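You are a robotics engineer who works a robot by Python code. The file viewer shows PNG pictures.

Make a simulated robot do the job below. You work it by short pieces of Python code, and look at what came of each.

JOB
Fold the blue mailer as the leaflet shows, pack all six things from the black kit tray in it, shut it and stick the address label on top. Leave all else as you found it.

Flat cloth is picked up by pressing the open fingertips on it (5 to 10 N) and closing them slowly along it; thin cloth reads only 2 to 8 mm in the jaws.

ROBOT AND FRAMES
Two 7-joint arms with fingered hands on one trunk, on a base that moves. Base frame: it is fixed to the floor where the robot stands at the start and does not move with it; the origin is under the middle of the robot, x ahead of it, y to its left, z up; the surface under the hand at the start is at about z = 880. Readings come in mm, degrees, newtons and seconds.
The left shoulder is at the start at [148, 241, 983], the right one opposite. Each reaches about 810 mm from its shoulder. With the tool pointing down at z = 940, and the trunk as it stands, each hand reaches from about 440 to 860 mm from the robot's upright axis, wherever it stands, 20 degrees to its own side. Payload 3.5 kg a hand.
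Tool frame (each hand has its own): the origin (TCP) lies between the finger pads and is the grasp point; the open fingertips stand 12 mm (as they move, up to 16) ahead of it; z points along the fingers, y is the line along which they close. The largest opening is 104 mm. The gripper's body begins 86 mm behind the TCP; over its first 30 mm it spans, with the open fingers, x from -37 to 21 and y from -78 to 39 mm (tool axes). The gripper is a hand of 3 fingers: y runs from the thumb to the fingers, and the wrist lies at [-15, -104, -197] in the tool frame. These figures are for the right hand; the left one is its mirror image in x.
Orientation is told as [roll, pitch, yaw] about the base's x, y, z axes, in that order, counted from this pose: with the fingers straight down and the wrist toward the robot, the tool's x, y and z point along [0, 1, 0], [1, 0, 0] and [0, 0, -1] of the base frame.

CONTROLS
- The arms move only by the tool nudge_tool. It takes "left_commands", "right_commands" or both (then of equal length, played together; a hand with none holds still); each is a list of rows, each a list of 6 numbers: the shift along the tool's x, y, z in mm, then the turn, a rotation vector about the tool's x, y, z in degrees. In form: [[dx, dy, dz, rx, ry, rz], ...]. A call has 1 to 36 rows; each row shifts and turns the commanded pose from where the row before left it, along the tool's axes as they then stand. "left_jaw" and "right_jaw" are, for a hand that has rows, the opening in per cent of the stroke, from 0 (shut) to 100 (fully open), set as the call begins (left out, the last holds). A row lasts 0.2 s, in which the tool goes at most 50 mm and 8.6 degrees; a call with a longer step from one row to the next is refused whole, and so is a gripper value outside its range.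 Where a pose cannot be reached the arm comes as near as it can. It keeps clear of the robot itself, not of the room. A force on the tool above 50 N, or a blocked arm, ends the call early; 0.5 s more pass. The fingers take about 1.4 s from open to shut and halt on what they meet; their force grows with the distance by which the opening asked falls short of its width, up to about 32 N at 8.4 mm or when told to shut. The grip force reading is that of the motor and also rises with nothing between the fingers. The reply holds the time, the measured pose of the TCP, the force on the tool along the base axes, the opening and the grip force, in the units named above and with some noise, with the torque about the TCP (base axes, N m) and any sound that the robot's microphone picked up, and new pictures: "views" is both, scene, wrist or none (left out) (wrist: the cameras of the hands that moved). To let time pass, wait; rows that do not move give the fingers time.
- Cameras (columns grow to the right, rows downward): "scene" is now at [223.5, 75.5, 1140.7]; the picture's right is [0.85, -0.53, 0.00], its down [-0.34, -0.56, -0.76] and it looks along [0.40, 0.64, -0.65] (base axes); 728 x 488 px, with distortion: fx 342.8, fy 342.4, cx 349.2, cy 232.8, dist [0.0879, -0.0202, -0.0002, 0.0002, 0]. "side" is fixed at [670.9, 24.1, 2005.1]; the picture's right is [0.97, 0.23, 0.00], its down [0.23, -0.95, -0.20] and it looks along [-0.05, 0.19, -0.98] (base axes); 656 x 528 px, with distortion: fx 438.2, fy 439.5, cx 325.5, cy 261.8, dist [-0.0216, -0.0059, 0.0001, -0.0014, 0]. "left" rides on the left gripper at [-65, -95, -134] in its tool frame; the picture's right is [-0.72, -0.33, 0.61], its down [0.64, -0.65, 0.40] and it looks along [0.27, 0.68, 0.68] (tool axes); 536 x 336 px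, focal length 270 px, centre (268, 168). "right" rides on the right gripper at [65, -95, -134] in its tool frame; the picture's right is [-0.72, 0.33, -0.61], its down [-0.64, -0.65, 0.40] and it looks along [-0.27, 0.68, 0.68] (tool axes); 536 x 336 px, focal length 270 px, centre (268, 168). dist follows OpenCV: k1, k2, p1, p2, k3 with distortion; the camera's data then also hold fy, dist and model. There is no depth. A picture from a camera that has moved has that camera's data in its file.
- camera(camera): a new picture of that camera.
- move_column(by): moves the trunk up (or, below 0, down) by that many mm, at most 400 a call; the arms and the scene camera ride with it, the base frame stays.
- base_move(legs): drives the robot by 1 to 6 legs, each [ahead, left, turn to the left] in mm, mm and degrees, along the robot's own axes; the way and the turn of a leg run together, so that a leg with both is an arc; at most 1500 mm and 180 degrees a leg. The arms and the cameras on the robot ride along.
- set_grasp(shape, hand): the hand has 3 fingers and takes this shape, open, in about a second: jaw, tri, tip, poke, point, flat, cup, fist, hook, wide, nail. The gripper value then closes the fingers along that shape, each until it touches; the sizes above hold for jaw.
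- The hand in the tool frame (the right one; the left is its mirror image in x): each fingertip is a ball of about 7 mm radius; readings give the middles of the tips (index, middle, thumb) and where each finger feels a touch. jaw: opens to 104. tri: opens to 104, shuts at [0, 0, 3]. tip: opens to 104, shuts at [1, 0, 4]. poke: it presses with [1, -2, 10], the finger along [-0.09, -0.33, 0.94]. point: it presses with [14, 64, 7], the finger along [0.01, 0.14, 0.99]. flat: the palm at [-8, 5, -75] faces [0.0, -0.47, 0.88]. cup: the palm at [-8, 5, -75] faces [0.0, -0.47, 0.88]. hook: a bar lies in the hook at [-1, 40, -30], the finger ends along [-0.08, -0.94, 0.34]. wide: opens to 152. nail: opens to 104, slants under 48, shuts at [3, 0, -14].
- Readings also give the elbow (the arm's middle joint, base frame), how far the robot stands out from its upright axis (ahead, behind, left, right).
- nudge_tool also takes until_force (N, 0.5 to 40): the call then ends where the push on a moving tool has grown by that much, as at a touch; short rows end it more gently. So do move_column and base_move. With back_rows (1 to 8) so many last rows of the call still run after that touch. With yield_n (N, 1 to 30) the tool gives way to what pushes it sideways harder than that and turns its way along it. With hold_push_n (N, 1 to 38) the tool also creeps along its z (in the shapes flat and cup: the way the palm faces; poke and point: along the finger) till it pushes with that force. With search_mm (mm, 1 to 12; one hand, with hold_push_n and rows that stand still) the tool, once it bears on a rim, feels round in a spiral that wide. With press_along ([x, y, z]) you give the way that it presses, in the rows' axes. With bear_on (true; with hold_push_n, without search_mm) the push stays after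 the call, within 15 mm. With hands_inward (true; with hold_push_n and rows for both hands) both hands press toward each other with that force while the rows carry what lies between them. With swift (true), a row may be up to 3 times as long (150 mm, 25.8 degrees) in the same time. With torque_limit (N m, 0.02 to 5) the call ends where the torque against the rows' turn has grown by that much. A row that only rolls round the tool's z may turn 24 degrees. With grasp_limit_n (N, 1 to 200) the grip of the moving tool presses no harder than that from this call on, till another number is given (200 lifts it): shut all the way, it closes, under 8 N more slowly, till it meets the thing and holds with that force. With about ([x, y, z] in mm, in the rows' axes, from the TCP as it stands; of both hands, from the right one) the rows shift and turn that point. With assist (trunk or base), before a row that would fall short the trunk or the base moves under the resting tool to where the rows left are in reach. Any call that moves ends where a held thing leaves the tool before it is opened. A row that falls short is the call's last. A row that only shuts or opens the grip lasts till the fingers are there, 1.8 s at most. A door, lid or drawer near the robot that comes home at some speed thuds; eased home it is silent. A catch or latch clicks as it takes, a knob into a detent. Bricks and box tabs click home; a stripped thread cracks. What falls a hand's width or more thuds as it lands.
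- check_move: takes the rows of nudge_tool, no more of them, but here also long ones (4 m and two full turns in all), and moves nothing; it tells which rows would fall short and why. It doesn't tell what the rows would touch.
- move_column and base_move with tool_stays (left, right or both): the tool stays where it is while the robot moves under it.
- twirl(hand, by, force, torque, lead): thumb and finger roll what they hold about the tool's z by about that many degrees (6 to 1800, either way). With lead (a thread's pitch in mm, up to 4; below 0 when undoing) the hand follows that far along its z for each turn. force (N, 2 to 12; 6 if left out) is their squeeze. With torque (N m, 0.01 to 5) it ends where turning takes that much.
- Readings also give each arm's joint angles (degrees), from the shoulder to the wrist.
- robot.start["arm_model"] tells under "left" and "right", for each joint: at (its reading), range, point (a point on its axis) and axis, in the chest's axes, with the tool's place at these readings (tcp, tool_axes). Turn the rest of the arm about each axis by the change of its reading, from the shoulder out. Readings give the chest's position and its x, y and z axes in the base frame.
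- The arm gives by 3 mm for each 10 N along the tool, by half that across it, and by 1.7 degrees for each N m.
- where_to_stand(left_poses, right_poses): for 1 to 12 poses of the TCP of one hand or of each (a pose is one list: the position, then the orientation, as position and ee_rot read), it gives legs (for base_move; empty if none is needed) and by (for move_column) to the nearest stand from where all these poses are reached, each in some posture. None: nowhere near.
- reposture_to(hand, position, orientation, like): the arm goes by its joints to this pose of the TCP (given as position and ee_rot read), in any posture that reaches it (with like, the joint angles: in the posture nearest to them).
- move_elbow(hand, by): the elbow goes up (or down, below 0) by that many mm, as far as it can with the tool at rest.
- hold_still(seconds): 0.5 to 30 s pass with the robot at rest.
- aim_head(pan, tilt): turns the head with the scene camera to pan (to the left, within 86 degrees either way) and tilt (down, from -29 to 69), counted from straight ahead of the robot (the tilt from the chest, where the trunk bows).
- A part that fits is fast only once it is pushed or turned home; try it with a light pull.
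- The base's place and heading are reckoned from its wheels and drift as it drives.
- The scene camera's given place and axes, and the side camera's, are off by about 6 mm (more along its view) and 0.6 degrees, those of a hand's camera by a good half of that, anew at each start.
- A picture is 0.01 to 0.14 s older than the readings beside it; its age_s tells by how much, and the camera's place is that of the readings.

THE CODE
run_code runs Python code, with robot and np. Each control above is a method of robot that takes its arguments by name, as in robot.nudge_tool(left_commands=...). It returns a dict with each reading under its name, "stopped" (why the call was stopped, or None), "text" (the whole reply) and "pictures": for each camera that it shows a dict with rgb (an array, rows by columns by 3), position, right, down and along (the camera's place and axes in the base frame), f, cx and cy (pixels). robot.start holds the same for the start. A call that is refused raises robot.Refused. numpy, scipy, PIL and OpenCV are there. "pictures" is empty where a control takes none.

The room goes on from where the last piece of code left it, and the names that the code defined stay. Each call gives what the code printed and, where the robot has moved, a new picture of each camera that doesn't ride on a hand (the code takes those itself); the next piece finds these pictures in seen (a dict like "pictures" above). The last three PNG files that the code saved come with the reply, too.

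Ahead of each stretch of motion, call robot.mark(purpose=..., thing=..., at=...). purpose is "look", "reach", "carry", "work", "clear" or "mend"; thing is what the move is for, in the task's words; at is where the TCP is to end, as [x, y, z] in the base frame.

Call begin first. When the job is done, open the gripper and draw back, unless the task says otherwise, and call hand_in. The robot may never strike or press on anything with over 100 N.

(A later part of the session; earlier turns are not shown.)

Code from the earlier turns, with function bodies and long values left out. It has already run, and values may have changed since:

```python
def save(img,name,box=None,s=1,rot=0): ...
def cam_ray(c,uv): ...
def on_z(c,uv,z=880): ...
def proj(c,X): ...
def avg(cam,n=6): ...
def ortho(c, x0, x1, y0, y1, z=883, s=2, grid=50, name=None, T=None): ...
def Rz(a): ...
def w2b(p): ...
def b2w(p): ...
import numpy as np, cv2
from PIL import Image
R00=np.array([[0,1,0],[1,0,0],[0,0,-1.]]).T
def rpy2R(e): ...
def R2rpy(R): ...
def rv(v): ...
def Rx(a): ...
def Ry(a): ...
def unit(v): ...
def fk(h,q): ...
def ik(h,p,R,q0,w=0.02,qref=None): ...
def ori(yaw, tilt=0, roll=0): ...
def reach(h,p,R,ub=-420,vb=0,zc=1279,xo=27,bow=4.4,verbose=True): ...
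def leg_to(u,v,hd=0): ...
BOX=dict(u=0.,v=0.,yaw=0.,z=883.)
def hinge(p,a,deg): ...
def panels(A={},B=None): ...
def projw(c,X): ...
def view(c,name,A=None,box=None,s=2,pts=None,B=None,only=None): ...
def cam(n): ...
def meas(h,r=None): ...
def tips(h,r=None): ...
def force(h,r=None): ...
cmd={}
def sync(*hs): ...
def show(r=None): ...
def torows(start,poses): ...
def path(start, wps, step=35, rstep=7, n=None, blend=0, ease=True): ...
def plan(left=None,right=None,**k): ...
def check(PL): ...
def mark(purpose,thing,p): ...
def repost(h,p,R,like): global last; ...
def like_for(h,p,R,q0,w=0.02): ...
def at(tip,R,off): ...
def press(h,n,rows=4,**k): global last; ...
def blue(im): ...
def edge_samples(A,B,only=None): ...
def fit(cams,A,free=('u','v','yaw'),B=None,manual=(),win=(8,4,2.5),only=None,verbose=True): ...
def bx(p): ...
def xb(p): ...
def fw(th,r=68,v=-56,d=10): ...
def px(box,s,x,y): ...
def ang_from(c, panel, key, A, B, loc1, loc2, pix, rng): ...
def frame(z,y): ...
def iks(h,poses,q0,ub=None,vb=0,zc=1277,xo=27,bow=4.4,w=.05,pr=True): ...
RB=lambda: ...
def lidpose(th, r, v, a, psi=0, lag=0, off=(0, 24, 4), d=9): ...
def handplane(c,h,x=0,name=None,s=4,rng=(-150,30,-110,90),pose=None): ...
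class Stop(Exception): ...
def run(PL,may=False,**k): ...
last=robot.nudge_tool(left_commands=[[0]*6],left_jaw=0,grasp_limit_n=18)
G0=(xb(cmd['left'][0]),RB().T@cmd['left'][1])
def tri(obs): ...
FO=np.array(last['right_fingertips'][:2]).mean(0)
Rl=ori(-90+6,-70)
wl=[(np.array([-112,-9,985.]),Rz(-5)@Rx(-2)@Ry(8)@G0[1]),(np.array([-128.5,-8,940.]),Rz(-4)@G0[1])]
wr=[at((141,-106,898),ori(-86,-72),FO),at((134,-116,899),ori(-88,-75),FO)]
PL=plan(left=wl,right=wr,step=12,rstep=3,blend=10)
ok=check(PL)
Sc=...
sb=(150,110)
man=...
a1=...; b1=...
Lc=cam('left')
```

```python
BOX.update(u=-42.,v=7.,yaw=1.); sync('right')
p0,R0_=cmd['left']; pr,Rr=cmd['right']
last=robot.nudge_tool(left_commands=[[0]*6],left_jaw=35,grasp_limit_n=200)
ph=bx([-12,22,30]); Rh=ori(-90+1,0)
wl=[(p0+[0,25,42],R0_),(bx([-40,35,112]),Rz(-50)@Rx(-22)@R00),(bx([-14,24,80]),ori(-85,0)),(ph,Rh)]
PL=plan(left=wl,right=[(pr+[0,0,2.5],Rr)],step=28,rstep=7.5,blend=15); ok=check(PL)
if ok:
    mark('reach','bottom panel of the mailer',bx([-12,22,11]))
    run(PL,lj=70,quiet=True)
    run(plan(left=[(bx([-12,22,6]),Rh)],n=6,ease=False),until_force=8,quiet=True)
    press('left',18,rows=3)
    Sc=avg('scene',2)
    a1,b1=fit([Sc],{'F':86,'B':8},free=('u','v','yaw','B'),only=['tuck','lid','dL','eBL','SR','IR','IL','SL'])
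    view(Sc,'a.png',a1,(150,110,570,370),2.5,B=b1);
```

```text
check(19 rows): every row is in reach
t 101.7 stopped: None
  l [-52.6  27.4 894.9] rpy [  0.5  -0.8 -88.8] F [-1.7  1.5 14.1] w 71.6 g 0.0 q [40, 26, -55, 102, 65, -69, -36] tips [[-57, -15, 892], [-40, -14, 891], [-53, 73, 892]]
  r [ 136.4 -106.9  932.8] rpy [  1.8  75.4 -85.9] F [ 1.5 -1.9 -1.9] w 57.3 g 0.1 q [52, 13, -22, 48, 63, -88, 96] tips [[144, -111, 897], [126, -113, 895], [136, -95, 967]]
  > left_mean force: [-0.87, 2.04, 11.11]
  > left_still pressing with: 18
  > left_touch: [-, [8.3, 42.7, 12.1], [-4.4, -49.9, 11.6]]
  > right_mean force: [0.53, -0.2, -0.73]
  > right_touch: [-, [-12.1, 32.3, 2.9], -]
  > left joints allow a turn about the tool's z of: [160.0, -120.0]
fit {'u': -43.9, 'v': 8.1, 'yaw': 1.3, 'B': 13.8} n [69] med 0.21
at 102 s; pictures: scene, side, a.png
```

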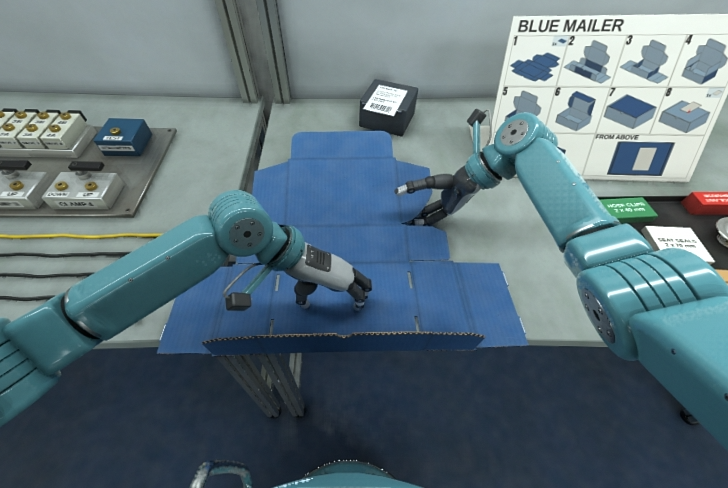

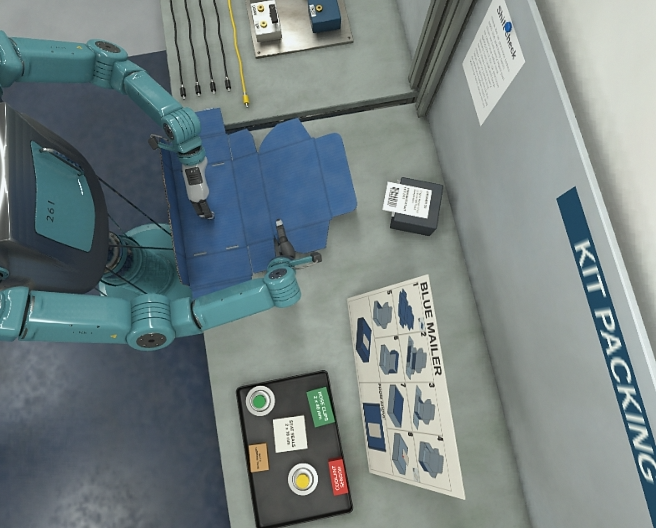

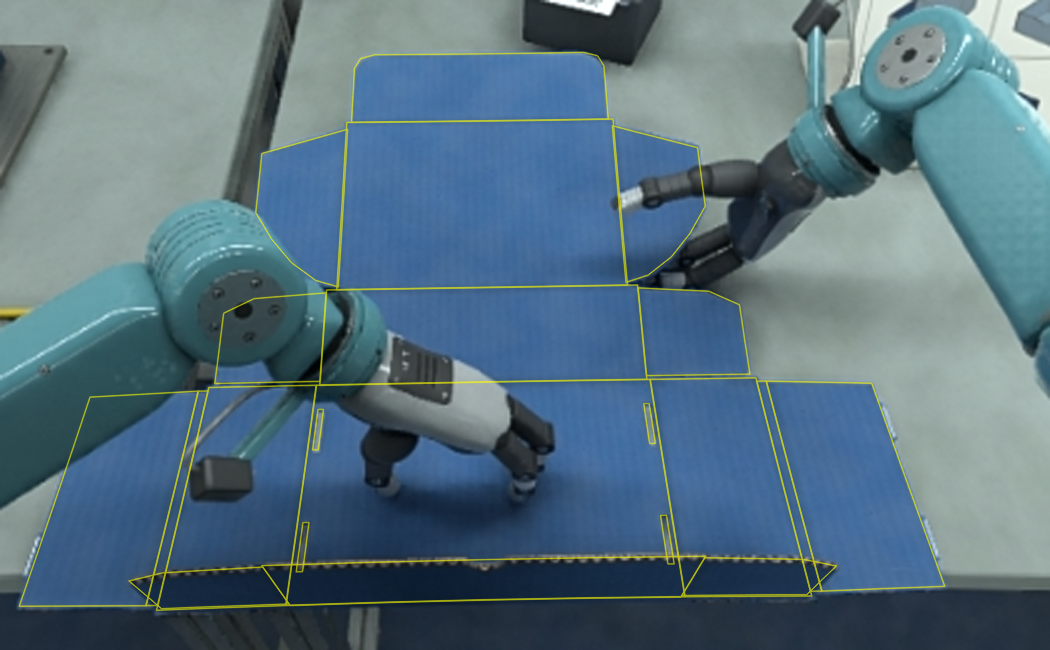

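```python
BOX.update(u=-45.,v=6.,yaw=1.1)
FO=np.array([-2.7,36,4.])
wr=[lidpose(th,r,v,a,psi,lag,FO,10) for th,r,v,a,psi,lag in [(19,95,-112,11,-6,12),(30,90,-105,7,-10,8),(45,88,-103,5,-13,5),(62,87,-103,4,-14,3),(80,86,-103,3,-14,3)]]
PL=plan(right=wr,step=12,rstep=4.5); ok=check(PL)
iks('right',wr,last['right_joint angles']);
if ok:
    mark('work','back wall of the mailer',wr[-1][0])
    run(PL)
    Sc=avg('scene',2); D=cam('side')
    a1,b1=fit([Sc],{'F':86,'B':80},free=('u','v','yaw'),only=['SR','IR','IL','SL'])
    view(Sc,'a.png',a1,(150,30,570,370),2.5,B=b1);
```

```text
check(21 rows): every row is in reach
[ 50  13 -21  52  65 -87  89] 0.0 elbow [-160 -302 1089] wrist [ 118 -274 1081]
[ 41  16 -19  68  67 -82  81] 0.0 elbow [-195 -319 1058] wrist [  81 -279 1079]
[ 31  19 -16  84  67 -74  72] 0.0 elbow [-238 -336 1032] wrist [  33 -282 1079]
[ 19  21 -12  97  67 -62  59] 0.0 elbow [-291 -345 1010] wrist [ -23 -285 1064]
[  8  20  -9 104  72 -51  38] 0.0 elbow [-344 -343  995] wrist [ -73 -289 1034]
t 106.4 stopped: None
  l [-52.3  26.8 893.2] rpy [  0.3  -0.6 -88.9] F [ 0.1  1.1 15.9] w 68.6 g 0.3 q [40, 26, -55, 102, 65, -69, -36] tips [[-57, -16, 890], [-41, -16, 891], [-53, 71, 891]]
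  r [ 28.6 -98.6 974.7] rpy [75.3 12.6 -2.2] F [ 2.7 -0.7 -2. ] w 56.8 g 0.1 q [8, 21, -9, 104, 73, -50, 38] tips [[65, -95, 972], [60, -98, 957], [-7, -95, 982]]
  > left_still pressing with: 18
  > left_touch: [[-9.7, 45.1, 10.7], [7.8, 43.1, 11.0], [-3.9, -49.7, 10.1]]
  > right_touch: [[13.0, 28.4, -57.7], [-9.9, 31.4, 3.3], -]
  > right joints allow a turn about the tool's z of: [160.0, -110.0]
fit {'u': -41.0, 'v': 8.2, 'yaw': 0.6} n [24] med 0.44
at 107 s; pictures: scene, side, a.png
```

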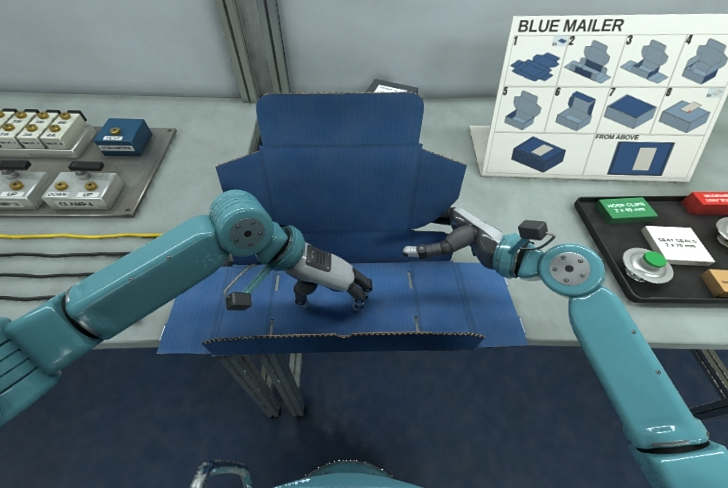

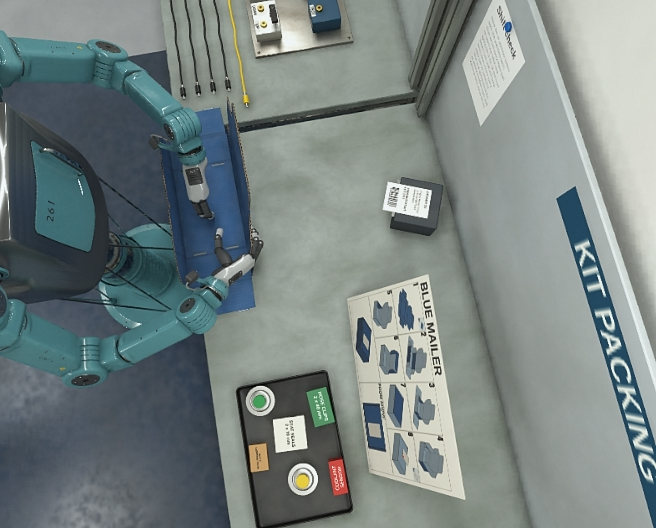

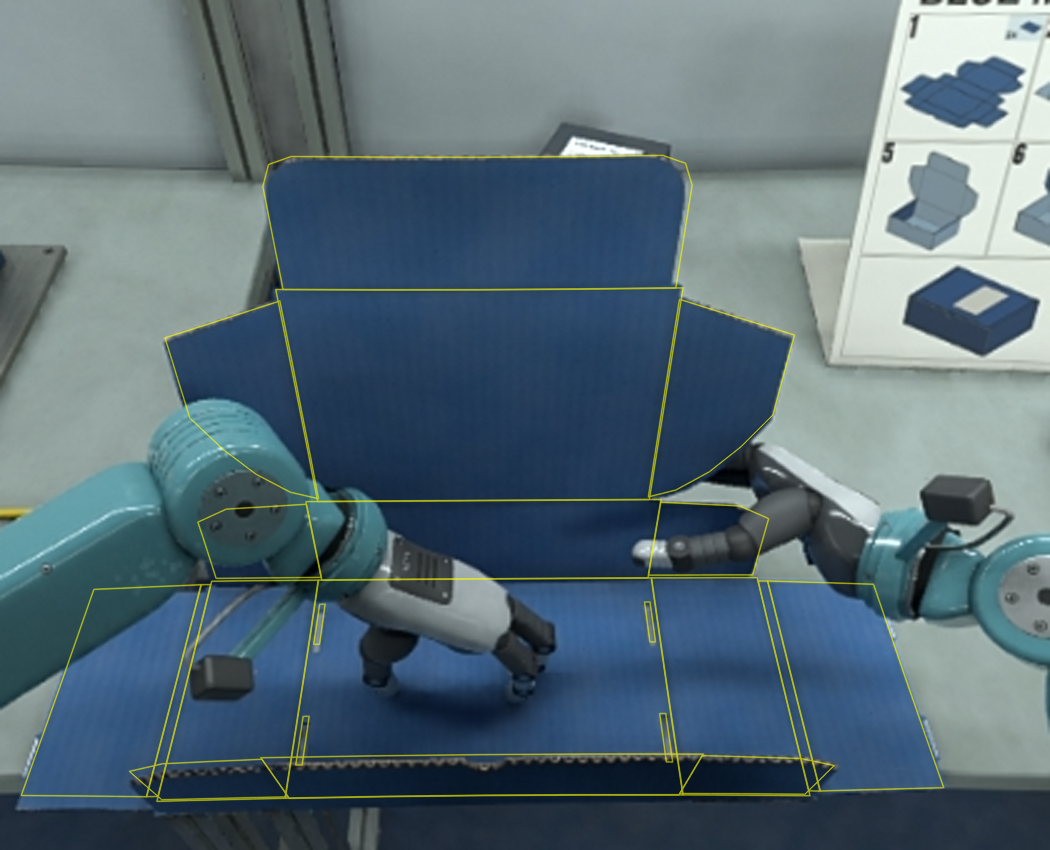

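```python
wr=[lidpose(th,r,v,a,psi,lag,FO,10) for th,r,v,a,psi,lag in [(64,88,-105,3,-14,-8),(48,89,-105,3,-14,-15)]]
PL=plan(right=wr,step=16,rstep=5)
mark('clear','back wall of the mailer',wr[-1][0])
run(PL)
Sc=cam('scene'); a1,b1=fit([Sc],{'F':86,'B':50},free=('u','v','yaw','B'),only=['SR','IR','IL','SL','tuck','dR','dL','lid'],win=(10,6,3))
view(Sc,'a.png',a1,(150,30,570,370),2,B=b1);
```

```text
t 107.9 stopped: None
  l [-52.4  26.8 893.2] rpy [  0.3  -0.6 -88.9] F [-0.4  1.8 17.1] w 68.6 g 1.0 q [40, 26, -55, 102, 65, -69, -36] tips [[-57, -15, 890], [-41, -16, 891], [-53, 72, 891]]
  r [ 70.9 -98.8 959.6] rpy [74.5 26.5 -2.4] F [ 0.3 -0.  -1.2] w 56.6 g 0.0 q [20, 20, -13, 91, 71, -58, 50] tips [[104, -95, 947], [98, -99, 933], [39, -95, 975]]
  > left_still pressing with: 18
  > left_touch: [[-10.4, 44.5, 11.9], [8.1, 42.9, 11.1], [-4.1, -50.2, 9.2]]
  > right_touch: [[14.1, 30.4, -56.4], -, -]
  > right joints allow a turn about the tool's z of: [110.0, -80.0]
fit {'u': -45.5, 'v': 7.8, 'yaw': 1.3, 'B': 51.4} n [90] med 0.36
at 108 s; pictures: scene, side, a.png
```

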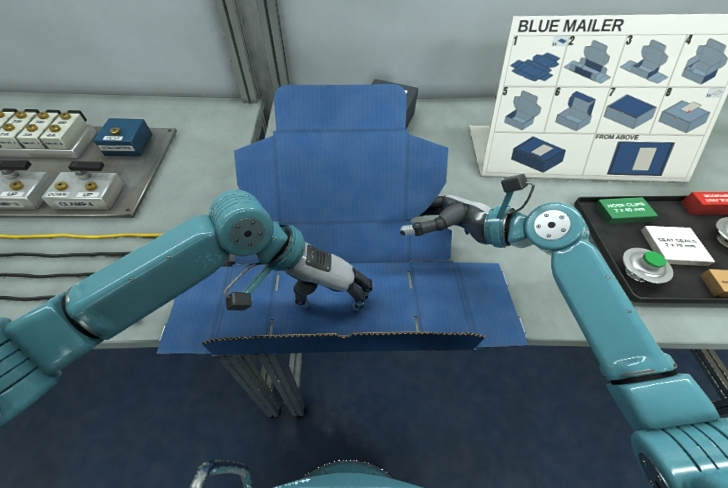

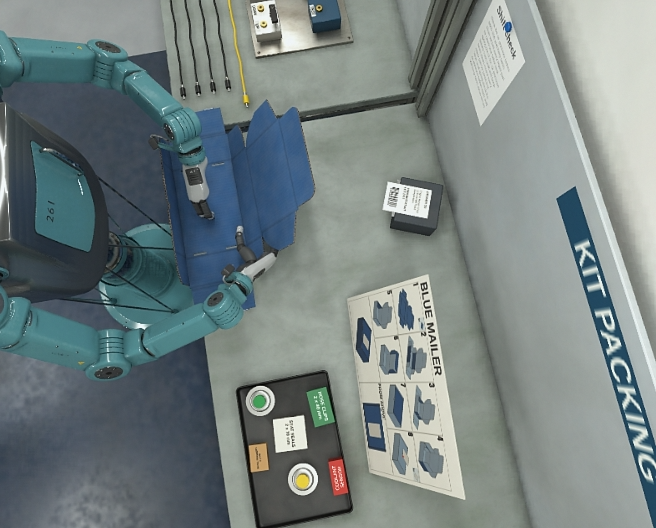

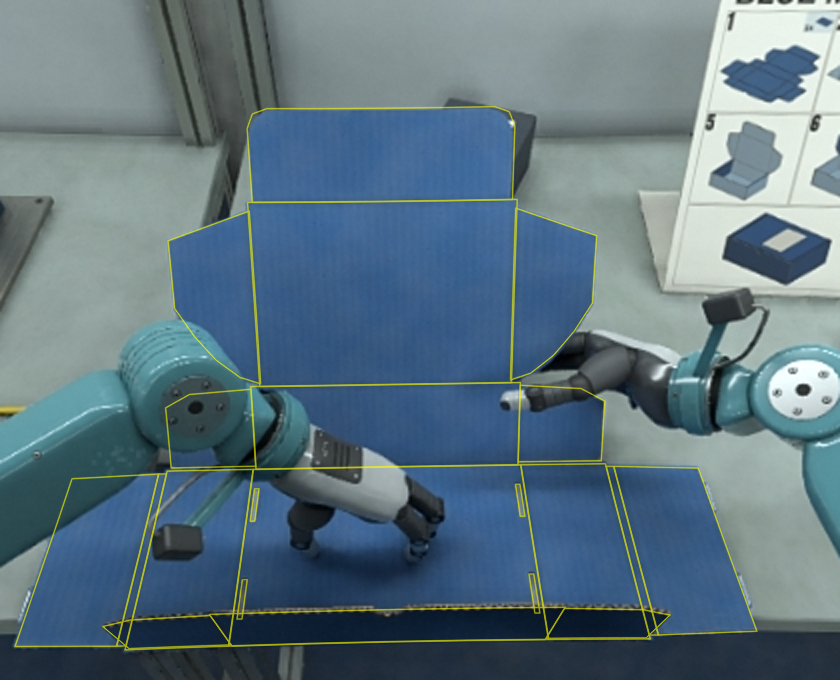

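```python
BOX.update(u=-46.5,v=6.,yaw=1.1)
p0,R0_=meas('left'); cmd['left']=(p0,R0_); Rh=ori(-89,0)
wl=[(p0+[0,0,22],Rh),(bx([-18,200,38]),Rh),(bx([-20,214,22]),Rh)]
PL=plan(left=wl,step=35,blend=15); ok=check(PL)
if ok:
    mark('reach','left side panel of the mailer',bx([-20,214,11]))
    run(PL,lj=92,quiet=True)
    run(plan(left=[(bx([-20,214,6]),Rh)],n=4,ease=False),until_force=8,quiet=True)
    press('left',24,rows=4)
    Sc=cam('scene'); a1,b1=fit([Sc],{'F':86,'B':50},free=('u','v','yaw','B'),only=['SR','IR','IL','SL','tuck','dR','dL','lid'],win=(10,6,3))
    view(Sc,'a.png',a1,(150,30,570,370),2,B=b1);
```

```text
check(8 rows): every row is in reach
t 113.4 stopped: None
  l [-69.9 218.9 892.5] rpy [  0.3  -1.3 -88.9] F [-2.8  3.  23.1] w 93.8 g 0.0 q [29, 55, -42, 106, 88, -66, -60] tips [[-75, 166, 889], [-59, 165, 890], [-70, 276, 889]]
  r [ 72.3 -99.8 960.5] rpy [74.5 26.5 -2.1] F [ 0.4 -1.  -0.3] w 57.1 g 0.0 q [20, 20, -13, 90, 71, -58, 49] tips [[106, -95, 949], [99, -100, 934], [40, -96, 976]]
  > left_mean force: [-2.36, 2.09, 17.04]
  > left_still pressing with: 24
  > left_touch: [[-7.2, 53.3, 11.8], [8.5, 56.5, 11.5], [0.4, -56.8, 8.5]]
  > right_mean force: [0.64, -0.12, -0.72]
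  > right_touch: [[13.8, 29.6, -57.3], -, -]
  > left joints allow a turn about the tool's z of: [160.0, -160.0]
fit {'u': -49.1, 'v': 5.0, 'yaw': 1.7, 'B': 48.6} n [90] med 0.4
at 113 s; pictures: scene, side, a.png
```

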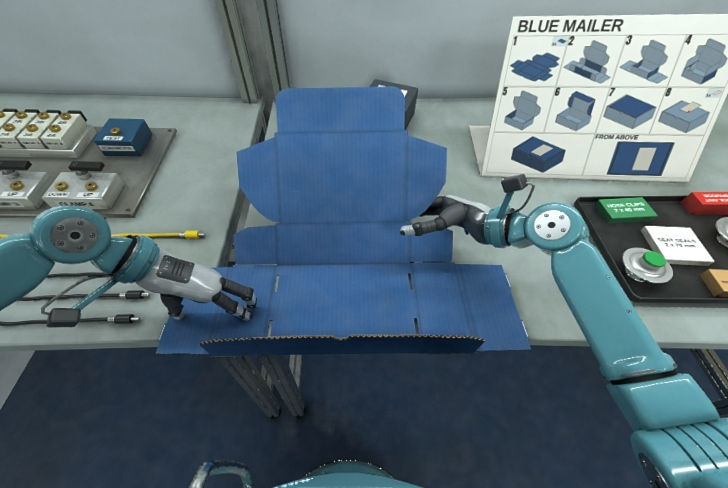

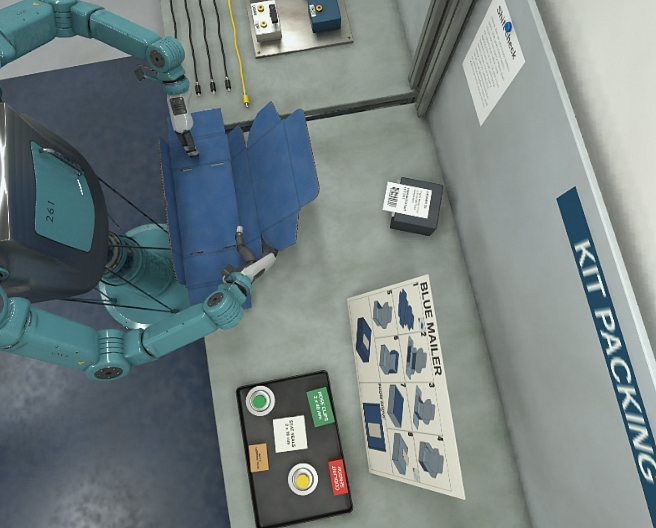

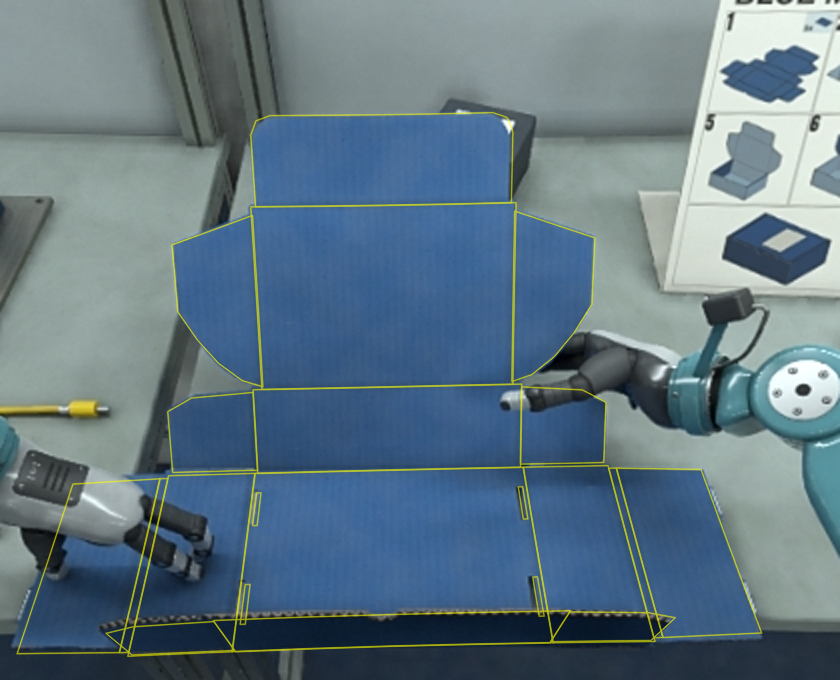

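```python
BOX.update(u=-47.5,v=4.5,yaw=1.0)
FO2=np.array([-11,35.5,4.])   # middle finger, which bears
wr=[lidpose(th,r,v,a,psi,lag,FO2,10) for th,r,v,a,psi,lag in [(60,86,-104,2,-14,-4),(75,83,-104,1,-14,5),(90,80,-104,0,-14,12),(108,77,-104,0,-15,22),(124,75,-104,0,-16,30)]]
PL=plan(right=wr,step=10,rstep=4.5); ok=check(PL)
iks('right',wr+[lidpose(134,74,-104,0,-16,38,FO2,10)],last['right_joint angles']);
if ok:
    mark('work','back wall of the mailer',wr[-1][0])
    run(PL)
    Sc=avg('scene',2); D=avg('side',2); Rc=cam('right')
    view(Sc,'a.png',{'F':86,'B':124},(150,130,570,400),2.5); view(Rc,'b.png',{'F':86,'B':124},None,1.5)
```

```text
check(15 rows): every row is in reach
[ 19  21 -13  96  71 -59  52] 0.0 elbow [-293 -347 1011] wrist [ -23 -291 1056]
[ 13  22 -11 101  73 -56  46] 0.0 elbow [-319 -352 1005] wrist [ -50 -294 1051]
[  7  22  -9 105  76 -52  36] 0.0 elbow [-350 -352  998] wrist [ -79 -296 1036]
[  0  21  -7 109  80 -47  23] 0.0 elbow [-386 -349  994] wrist [-112 -296 1017]
[ -6  18  -4 109  86 -45   6] 0.0 elbow [-415 -337  991] wrist [-138 -296  993]
[ -9  17  -4 108  89 -45   0] 0.0 elbow [-428 -331  990] wrist [-150 -296  980]
t 117.0 stopped: None
  l [-69.4 220.  893.3] rpy [  0.6  -1.2 -89.5] F [-2.6  4.2 24.7] w 91.5 g 0.0 q [29, 55, -42, 106, 89, -66, -61] tips [[-74, 166, 891], [-58, 164, 891], [-70, 273, 890]]
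  r [ -35.1 -101.3  961.2] rpy [74.3 -4.2  0.5] F [ 2.  -0.2  2.7] w 56.1 g 0.0 q [-7, 20, -5, 109, 88, -43, 6] tips [[-1, -95, 969], [1, -101, 951], [-71, -99, 958]]
  > left_still pressing with: 24
  > left_touch: [-, [9.0, 58.3, 11.8], [-4.1, -58.4, 8.9]]
  > right_touch: [-, [-11.9, 29.2, 5.4], -]
  > right joints allow a turn about the tool's z of: [160.0, -170.0]
at 117 s; pictures: scene, side, a.png, b.png
```

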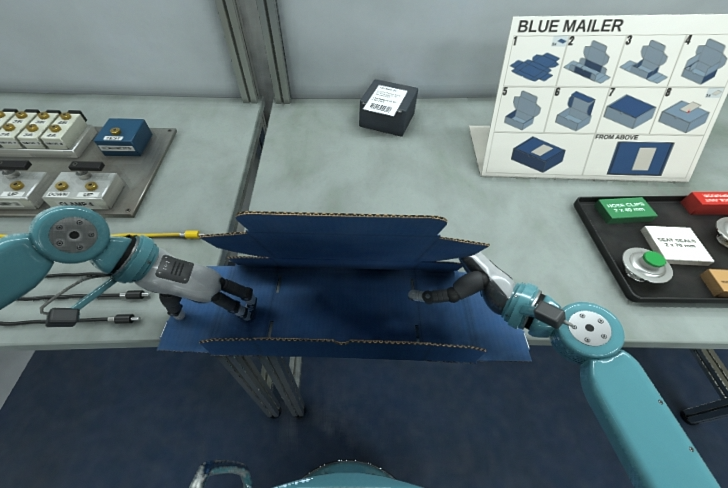

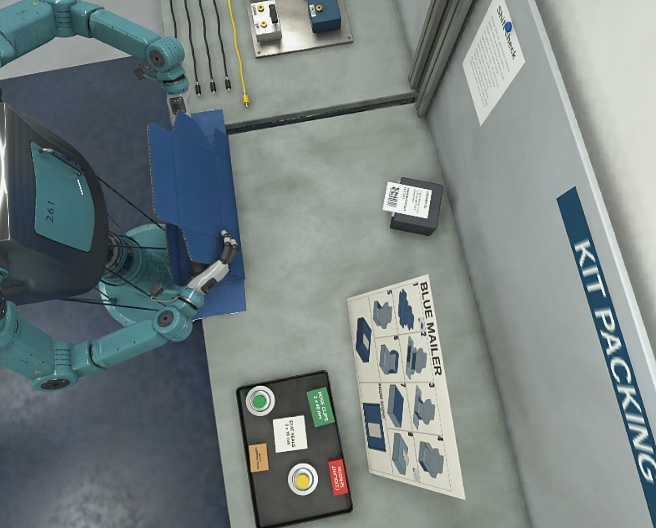

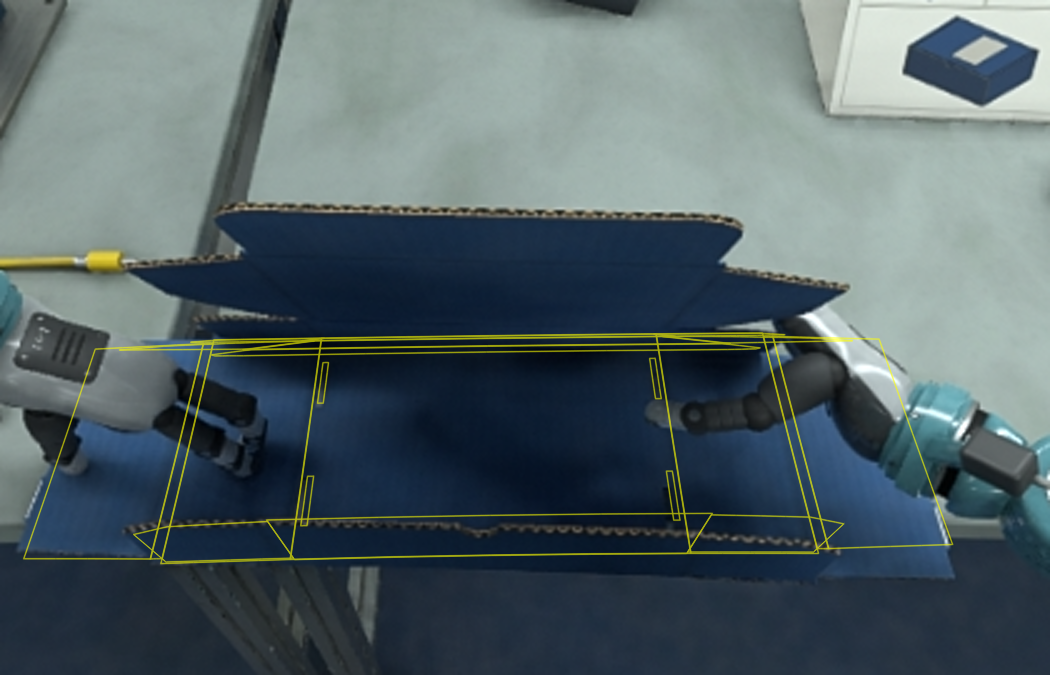

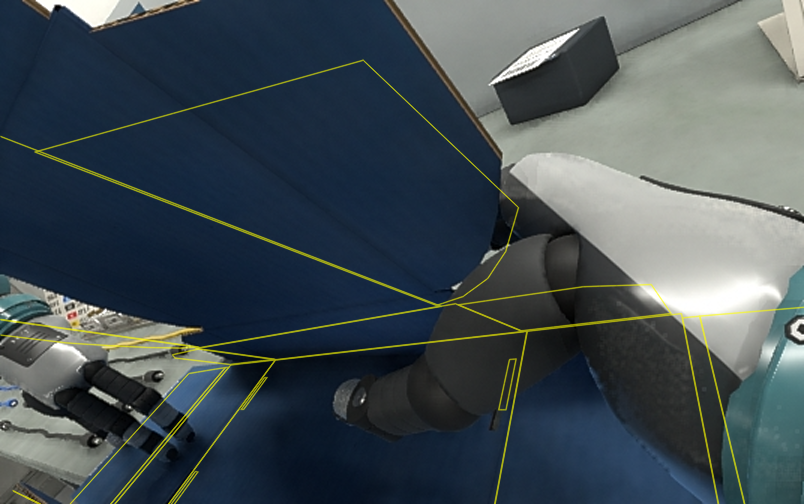

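```python
sb=(150,130)
man=[(Sc,'IR',(-75,-286),px(sb,2.5,954,578)),(Sc,'IL',(-75,286),px(sb,2.5,19,550)),(Sc,'dL',(287,183,-1.5),px(sb,2.5,126,265)),(Sc,'dR',(287,-183,-1.5),px(sb,2.5,849,287)),(Sc,'tuck',(390,0,-1.5),px(sb,2.5,482,211))]
a1,b1=fit([Sc],{'F':86,'B':112},free=('u','v','yaw','B','lid'),B=dict(u=-55,v=5,yaw=-2,z=883.5),manual=man,only=['IR','IL','SL','tuck'],win=(.1,2.5))
a2,b2=fit([D],a1,free=('u','v','yaw'),B={**b1,'u':b1['u']-4,'v':b1['v']-5},only=['IR','IL','SL','SR'],win=(4,2.5))
view(Sc,'a.png',a1,(150,130,570,400),2.5,B=b1); view(D,'b.png',a2,(130,90,290,330),4,B=b2); view(Rc,'c.png',a1,None,1.5,B=b1);
```

```text
fit {'u': -54.3, 'v': 6.3, 'yaw': -1.7, 'B': 113.5, 'lid': -0.8} n [15] med 0.41
  manual res [ 0.2 -0.  -0.2 -1.2 -1.6  0.   0.  -1.1 -2.8 -0.3]
fit {'u': -57.2, 'v': 2.3, 'yaw': -2.4} n [53] med 0.18
at 117 s; pictures: a.png, b.png, c.png
```

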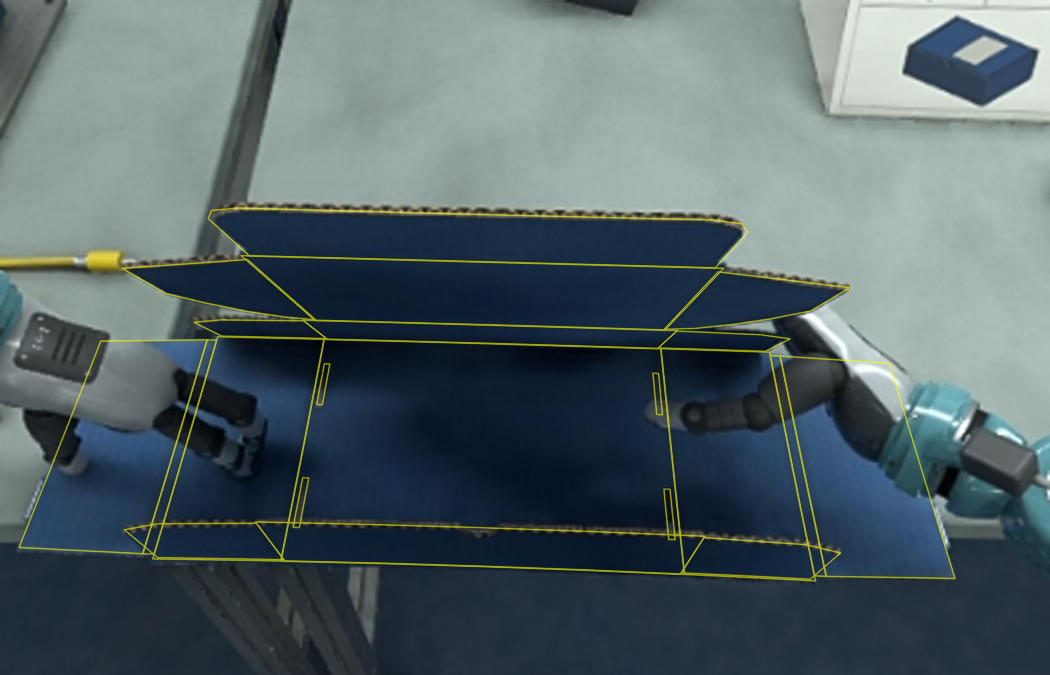

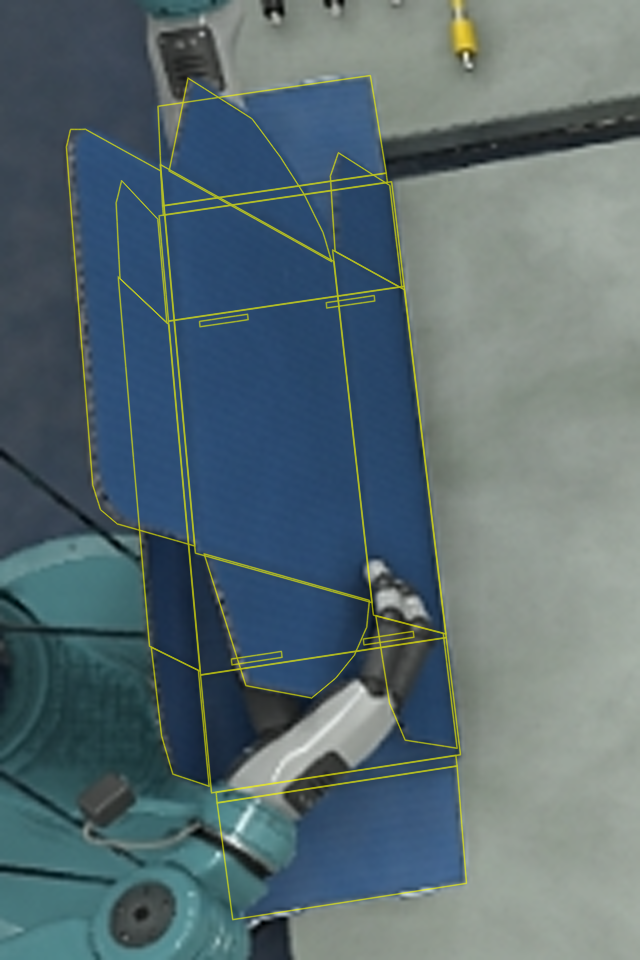

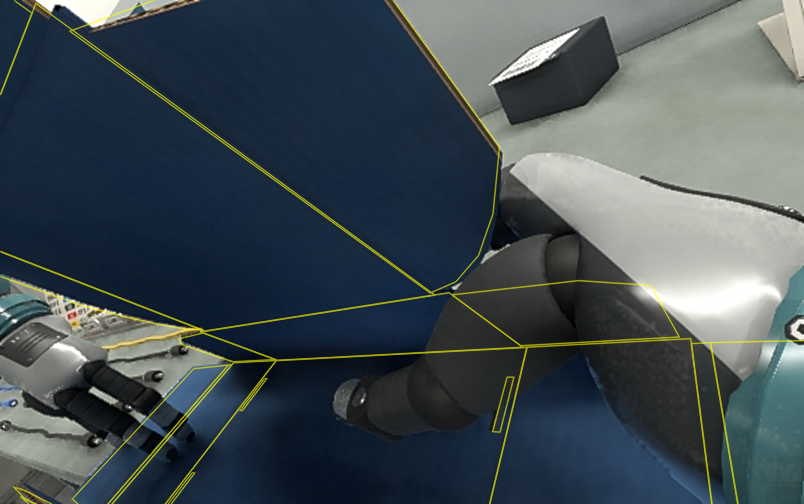

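```python
BOX.update(u=-55.5,v=4.5,yaw=-1.9)
t=xb(tips('right')[1]); d=Ry(113.5)@(t-[81,0,0]); print(t,d)
wr=[lidpose(th,r,v,a,psi,lag,FO2,10) for th,r,v,a,psi,lag in [(124,70,-104,0,-17,28),(135,69,-104,0,-18,36)]]
PL=plan(right=wr,step=7,rstep=3); ok=check(PL)
if ok:
    mark('work','back wall of the mailer',wr[-1][0])
    run(PL)
    Sc=avg('scene',2); D=avg('side',2); Rc=cam('right')
    a2,b2=fit([D],{'F':86,'B':133},free=('u','v','yaw','B'),B={**BOX,'u':-58,'v':2},only=['IR','IL','SL','SR','tuck'],win=(4,2.5))
    view(Sc,'a.png',{'F':86,'B':134},(150,190,570,460),2.5)
```

```text
[  59.74269401 -103.42404283   67.80482563] [  70.65742941 -103.42404283   -7.54288448]
check(5 rows): every row is in reach
t 118.5 stopped: None
  l [-69.8 219.9 893.1] rpy [  0.6  -0.9 -89.4] F [-3.   3.5 23.7] w 89.2 g 0.0 q [29, 55, -42, 106, 88, -66, -60] tips [[-75, 165, 890], [-59, 164, 890], [-71, 272, 890]]
  r [-59.7 -99.6 945.4] rpy [72.3 -8.9 -1.9] F [3.3 0.2 2. ] w 57.0 g 0.0 q [-14, 17, -4, 112, 89, -39, -5] tips [[-26, -95, 955], [-23, -101, 940], [-95, -96, 939]]
  > left_still pressing with: 24
  > left_touch: [-, [8.0, 57.7, 11.0], [-4.4, -58.8, 9.2]]
  > right_touch: [-, [-12.7, 32.0, 5.7], -]
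  > right joints allow a turn about the tool's z of: [160.0, -170.0]
fit {'u': -57.2, 'v': 2.3, 'yaw': -2.4, 'B': 133.0} n [52] med 0.16
at 120 s; pictures: scene, side, a.png
```

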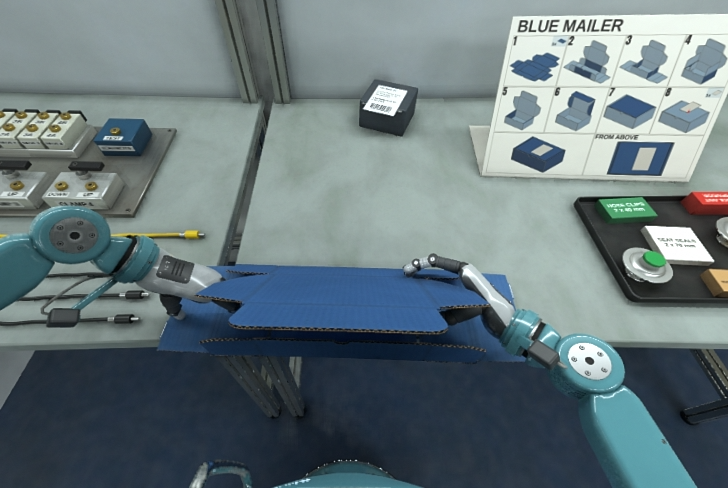

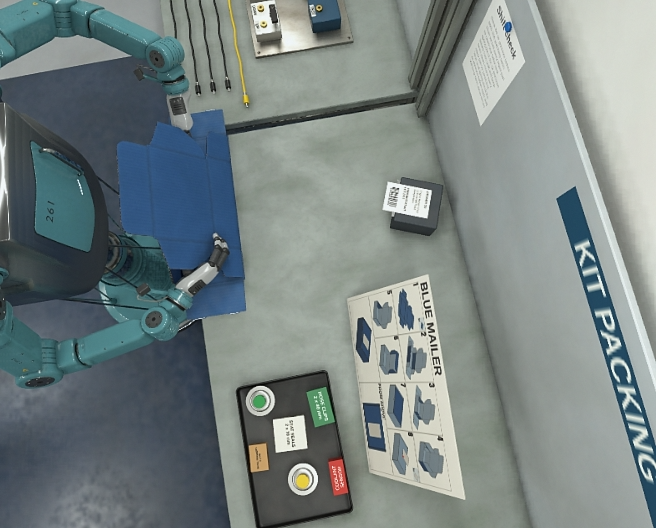

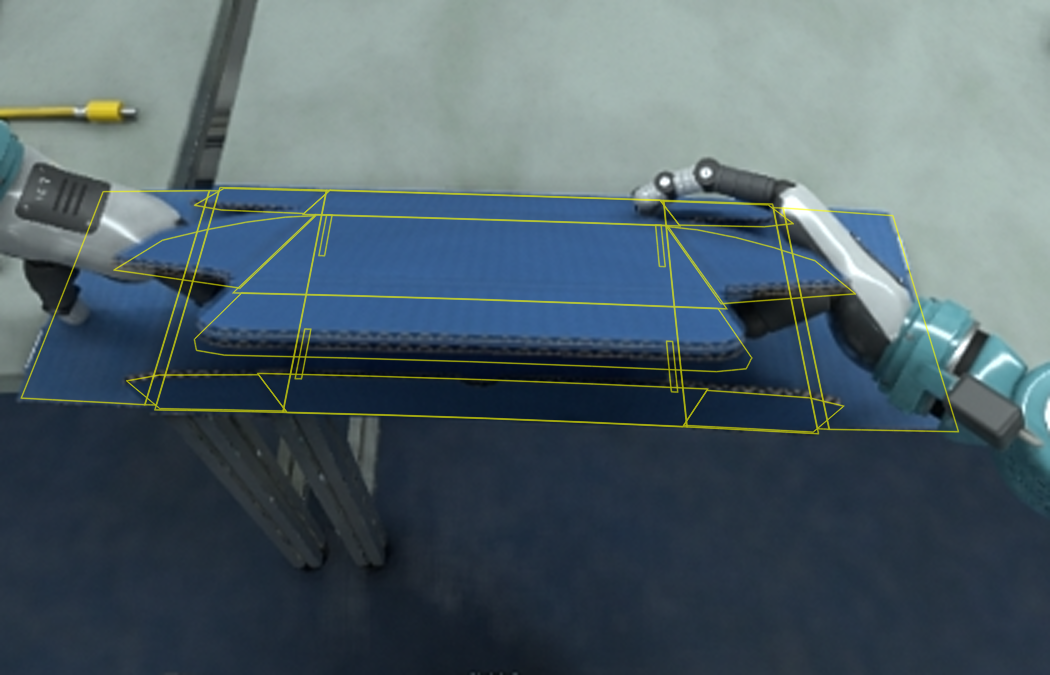

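```python
wr=[lidpose(th,r,v,a,psi,lag,FO2,10) for th,r,v,a,psi,lag in [(118,72,-106,0,-16,24),(100,76,-110,0,-15,10),(80,80,-116,0,-14,-8)]]
PL=plan(right=wr,step=10,rstep=4)
mark('clear','back wall of the mailer',wr[-1][0])
run(PL)
Sc=avg('scene',2); D=avg('side',2); Rc=cam('right')
a1,b1=fit([Sc],{'F':86,'B':89},free=('B',),B={**BOX,'u':-54.5,'v':6.3},only=['tuck','dL','dR'],win=(12,6,3))
view(Sc,'a.png',a1,(150,70,570,400),2.2,B=b1)
```

```text
t 121.8 stopped: None
  l [-70.3 219.  893.3] rpy [  0.5  -1.1 -89.2] F [-3.7  1.4 24.6] w 88.6 g 0.0 q [29, 55, -42, 106, 88, -66, -60] tips [[-75, 165, 891], [-59, 164, 890], [-71, 272, 891]]
  r [   7.5 -116.3  970.9] rpy [76.   2.2 -1.9] F [-0.6 -0.6  0.6] w 56.0 g 0.0 q [1, 21, -6, 105, 84, -45, 19] tips [[43, -112, 975], [43, -116, 958], [-28, -113, 972]]
  > left_still pressing with: 24
  > left_touch: [-, [7.7, 56.9, 10.6], [-3.1, -59.0, 9.1]]
  > right joints allow a turn about the tool's z of: [190.0, -120.0]
fit {'B': 94.7} n [48] med 0.64
at 123 s; pictures: scene, side, a.png
```

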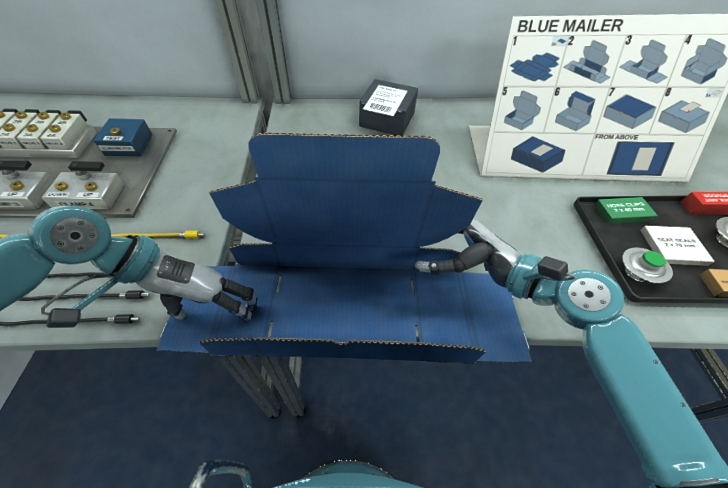

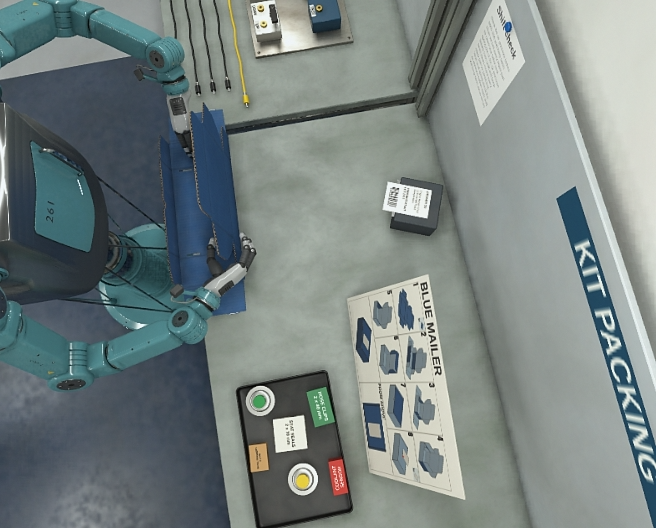

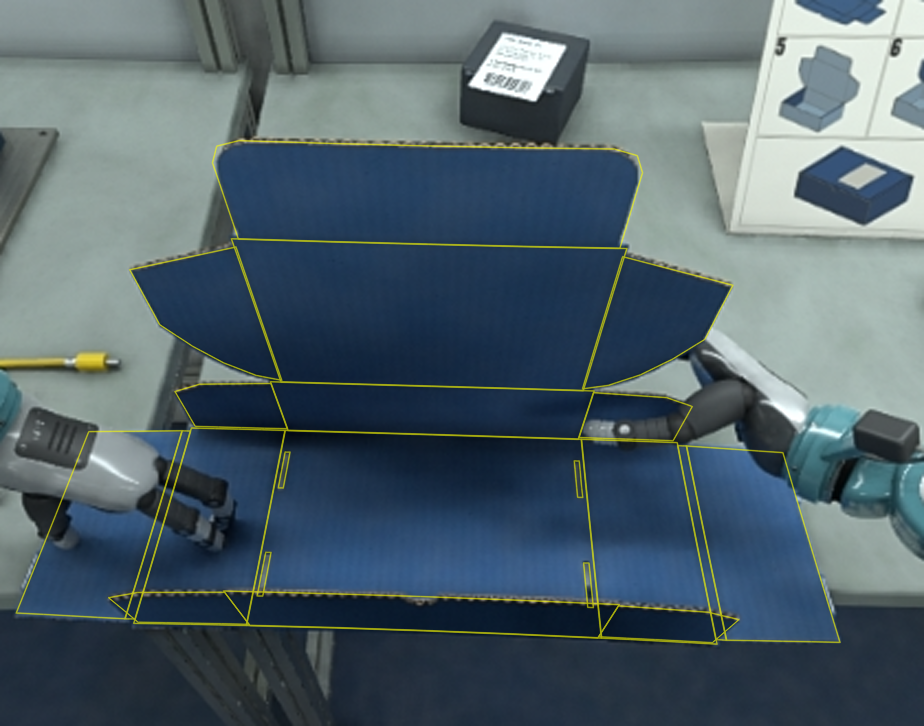

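```python
A={'F':86,'B':94}
def earpt(s,f,phi,r=60,z=55,d=9.5):
    # s: +1 left, -1 right; f: +1 back ear, -1 front ear
    t=np.radians(phi); lean=z*np.sin(np.radians((A['B'] if f>0 else A['F'])-90))
    hx=f*(81-lean); 
    return bx([hx+f*(-r*np.sin(t)+d*np.cos(t)), s*(122+r*np.cos(t)+d*np.sin(t)), z])
def shake(s,down=20,head=0):
    # hand side-on, pointing toward the middle; fingers on the far side
    return RB()@Rz(s*head)@frame([0,-s*np.cos(np.radians(down)),-np.sin(np.radians(down))],[1,0,0])
IX=np.array([5.5,25,4.]); Rs=shake(-1,22)
wr=[at(bx([99,-160,82]),Rs,[5.5,33,4]),at(bx([98,-182,58]),Rs,IX)]
PL=plan(right=wr,step=18,blend=10); ok=check(PL)
mark('reach','ear of the back wall',wr[-1][0])
run(PL,rj=36); IX=np.array(last['right_fingertips'][0]); print(IX)
wr=[at(earpt(-1,1,ph,60,56),Rs,IX) for ph in (5,20,40,60,80,100,115,127)]
PL=plan(right=wr,step=14); ok=check(PL)
if ok:
    mark('work','ear of the back wall',wr[-1][0])
    run(PL)
    Sc1=cam('scene'); Rc1=cam('right')
    wr=[at(earpt(-1,1,ph,60,56),Rs,IX) for ph in (110,90)]+[at(bx([10,-150,60]),Rs,IX)]
    run(plan(right=wr,step=18,blend=8))
    Sc=cam('scene'); Rc=cam('right')
    bb={**BOX,'u':-54.5,'v':6.3}
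    Image.fromarray(np.hstack([view(Sc1,None,{**A,'eBR':127},(340,220,540,380),3,B=bb),view(Sc,None,{**A,'eBR':88},(340,220,540,380),3,B=bb)])).save('a.png')
    view(Rc,'b.png',{**A,'eBR':88},None,1.5)
```

```text
check(6 rows): every row is in reach
t 124.3 stopped: None
  l [-70.1 218.7 893.3] rpy [  0.5  -1.1 -89.3] F [-2.   2.4 24.1] w 88.7 g 0.0 q [29, 55, -42, 106, 88, -66, -60] tips [[-75, 164, 891], [-59, 164, 890], [-71, 272, 891]]
  r [   8.5 -186.6  937. ] rpy [68.1  0.2 -2.2] F [0.6 1.  0.4] w 37.8 g 0.0 q [0, 27, 0, 98, 90, -48, 7] tips [[34, -182, 940], [35, -188, 926], [-17, -183, 936]]
  > left_still pressing with: 24
  > left_touch: [-, [7.8, 57.8, 10.5], [-3.7, -58.8, 9.3]]
  > right joints allow a turn about the tool's z of: [180.0, -100.0]
[ 5.  25.4  3.8]
check(12 rows): every row is in reach
t 128.3 stopped: None
  l [-70.2 218.6 893.4] rpy [  0.5  -1.  -89.2] F [-2.   1.5 23.9] w 88.2 g 0.1 q [29, 55, -42, 106, 88, -66, -60] tips [[-75, 164, 891], [-59, 164, 890], [-71, 272, 891]]
  r [-63.6 -96.6 935.4] rpy [68.1  0.3 -2.2] F [-0. -1.  0.] w 37.5 g 0.1 q [-13, 20, -7, 116, 72, -40, 17] tips [[-38, -92, 938], [-39, -98, 923], [-89, -93, 934]]
  > left_still pressing with: 24
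  > left_touch: [-, [8.1, 57.7, 12.2], [-3.3, -58.1, 9.1]]
  > right_touch: [[9.5, 27.3, 11.8], -, -]
  > right joints allow a turn about the tool's z of: [150.0, -180.0]
t 130.7 stopped: None
  l [-70.  218.5 893.5] rpy [  0.6  -1.1 -89.3] F [-2.   0.2 23.6] w 89.0 g 0.1 q [29, 55, -42, 106, 88, -66, -60] tips [[-75, 164, 891], [-59, 163, 890], [-70, 271, 890]]
  r [ -78.9 -151.   936.5] rpy [68.1  0.3 -2.2] F [-0.3 -0.9 -0.6] w 37.6 g 0.0 q [-18, 26, 1, 116, 86, -42, 10] tips [[-53, -147, 940], [-54, -153, 925], [-105, -147, 935]]
  > left_still pressing with: 24
  > left_touch: [-, [8.8, 56.7, 11.9], [-3.7, -58.0, 8.7]]
  > right joints allow a turn about the tool's z of: [150.0, -180.0]
at 132 s; pictures: scene, side, a.png, b.png
```

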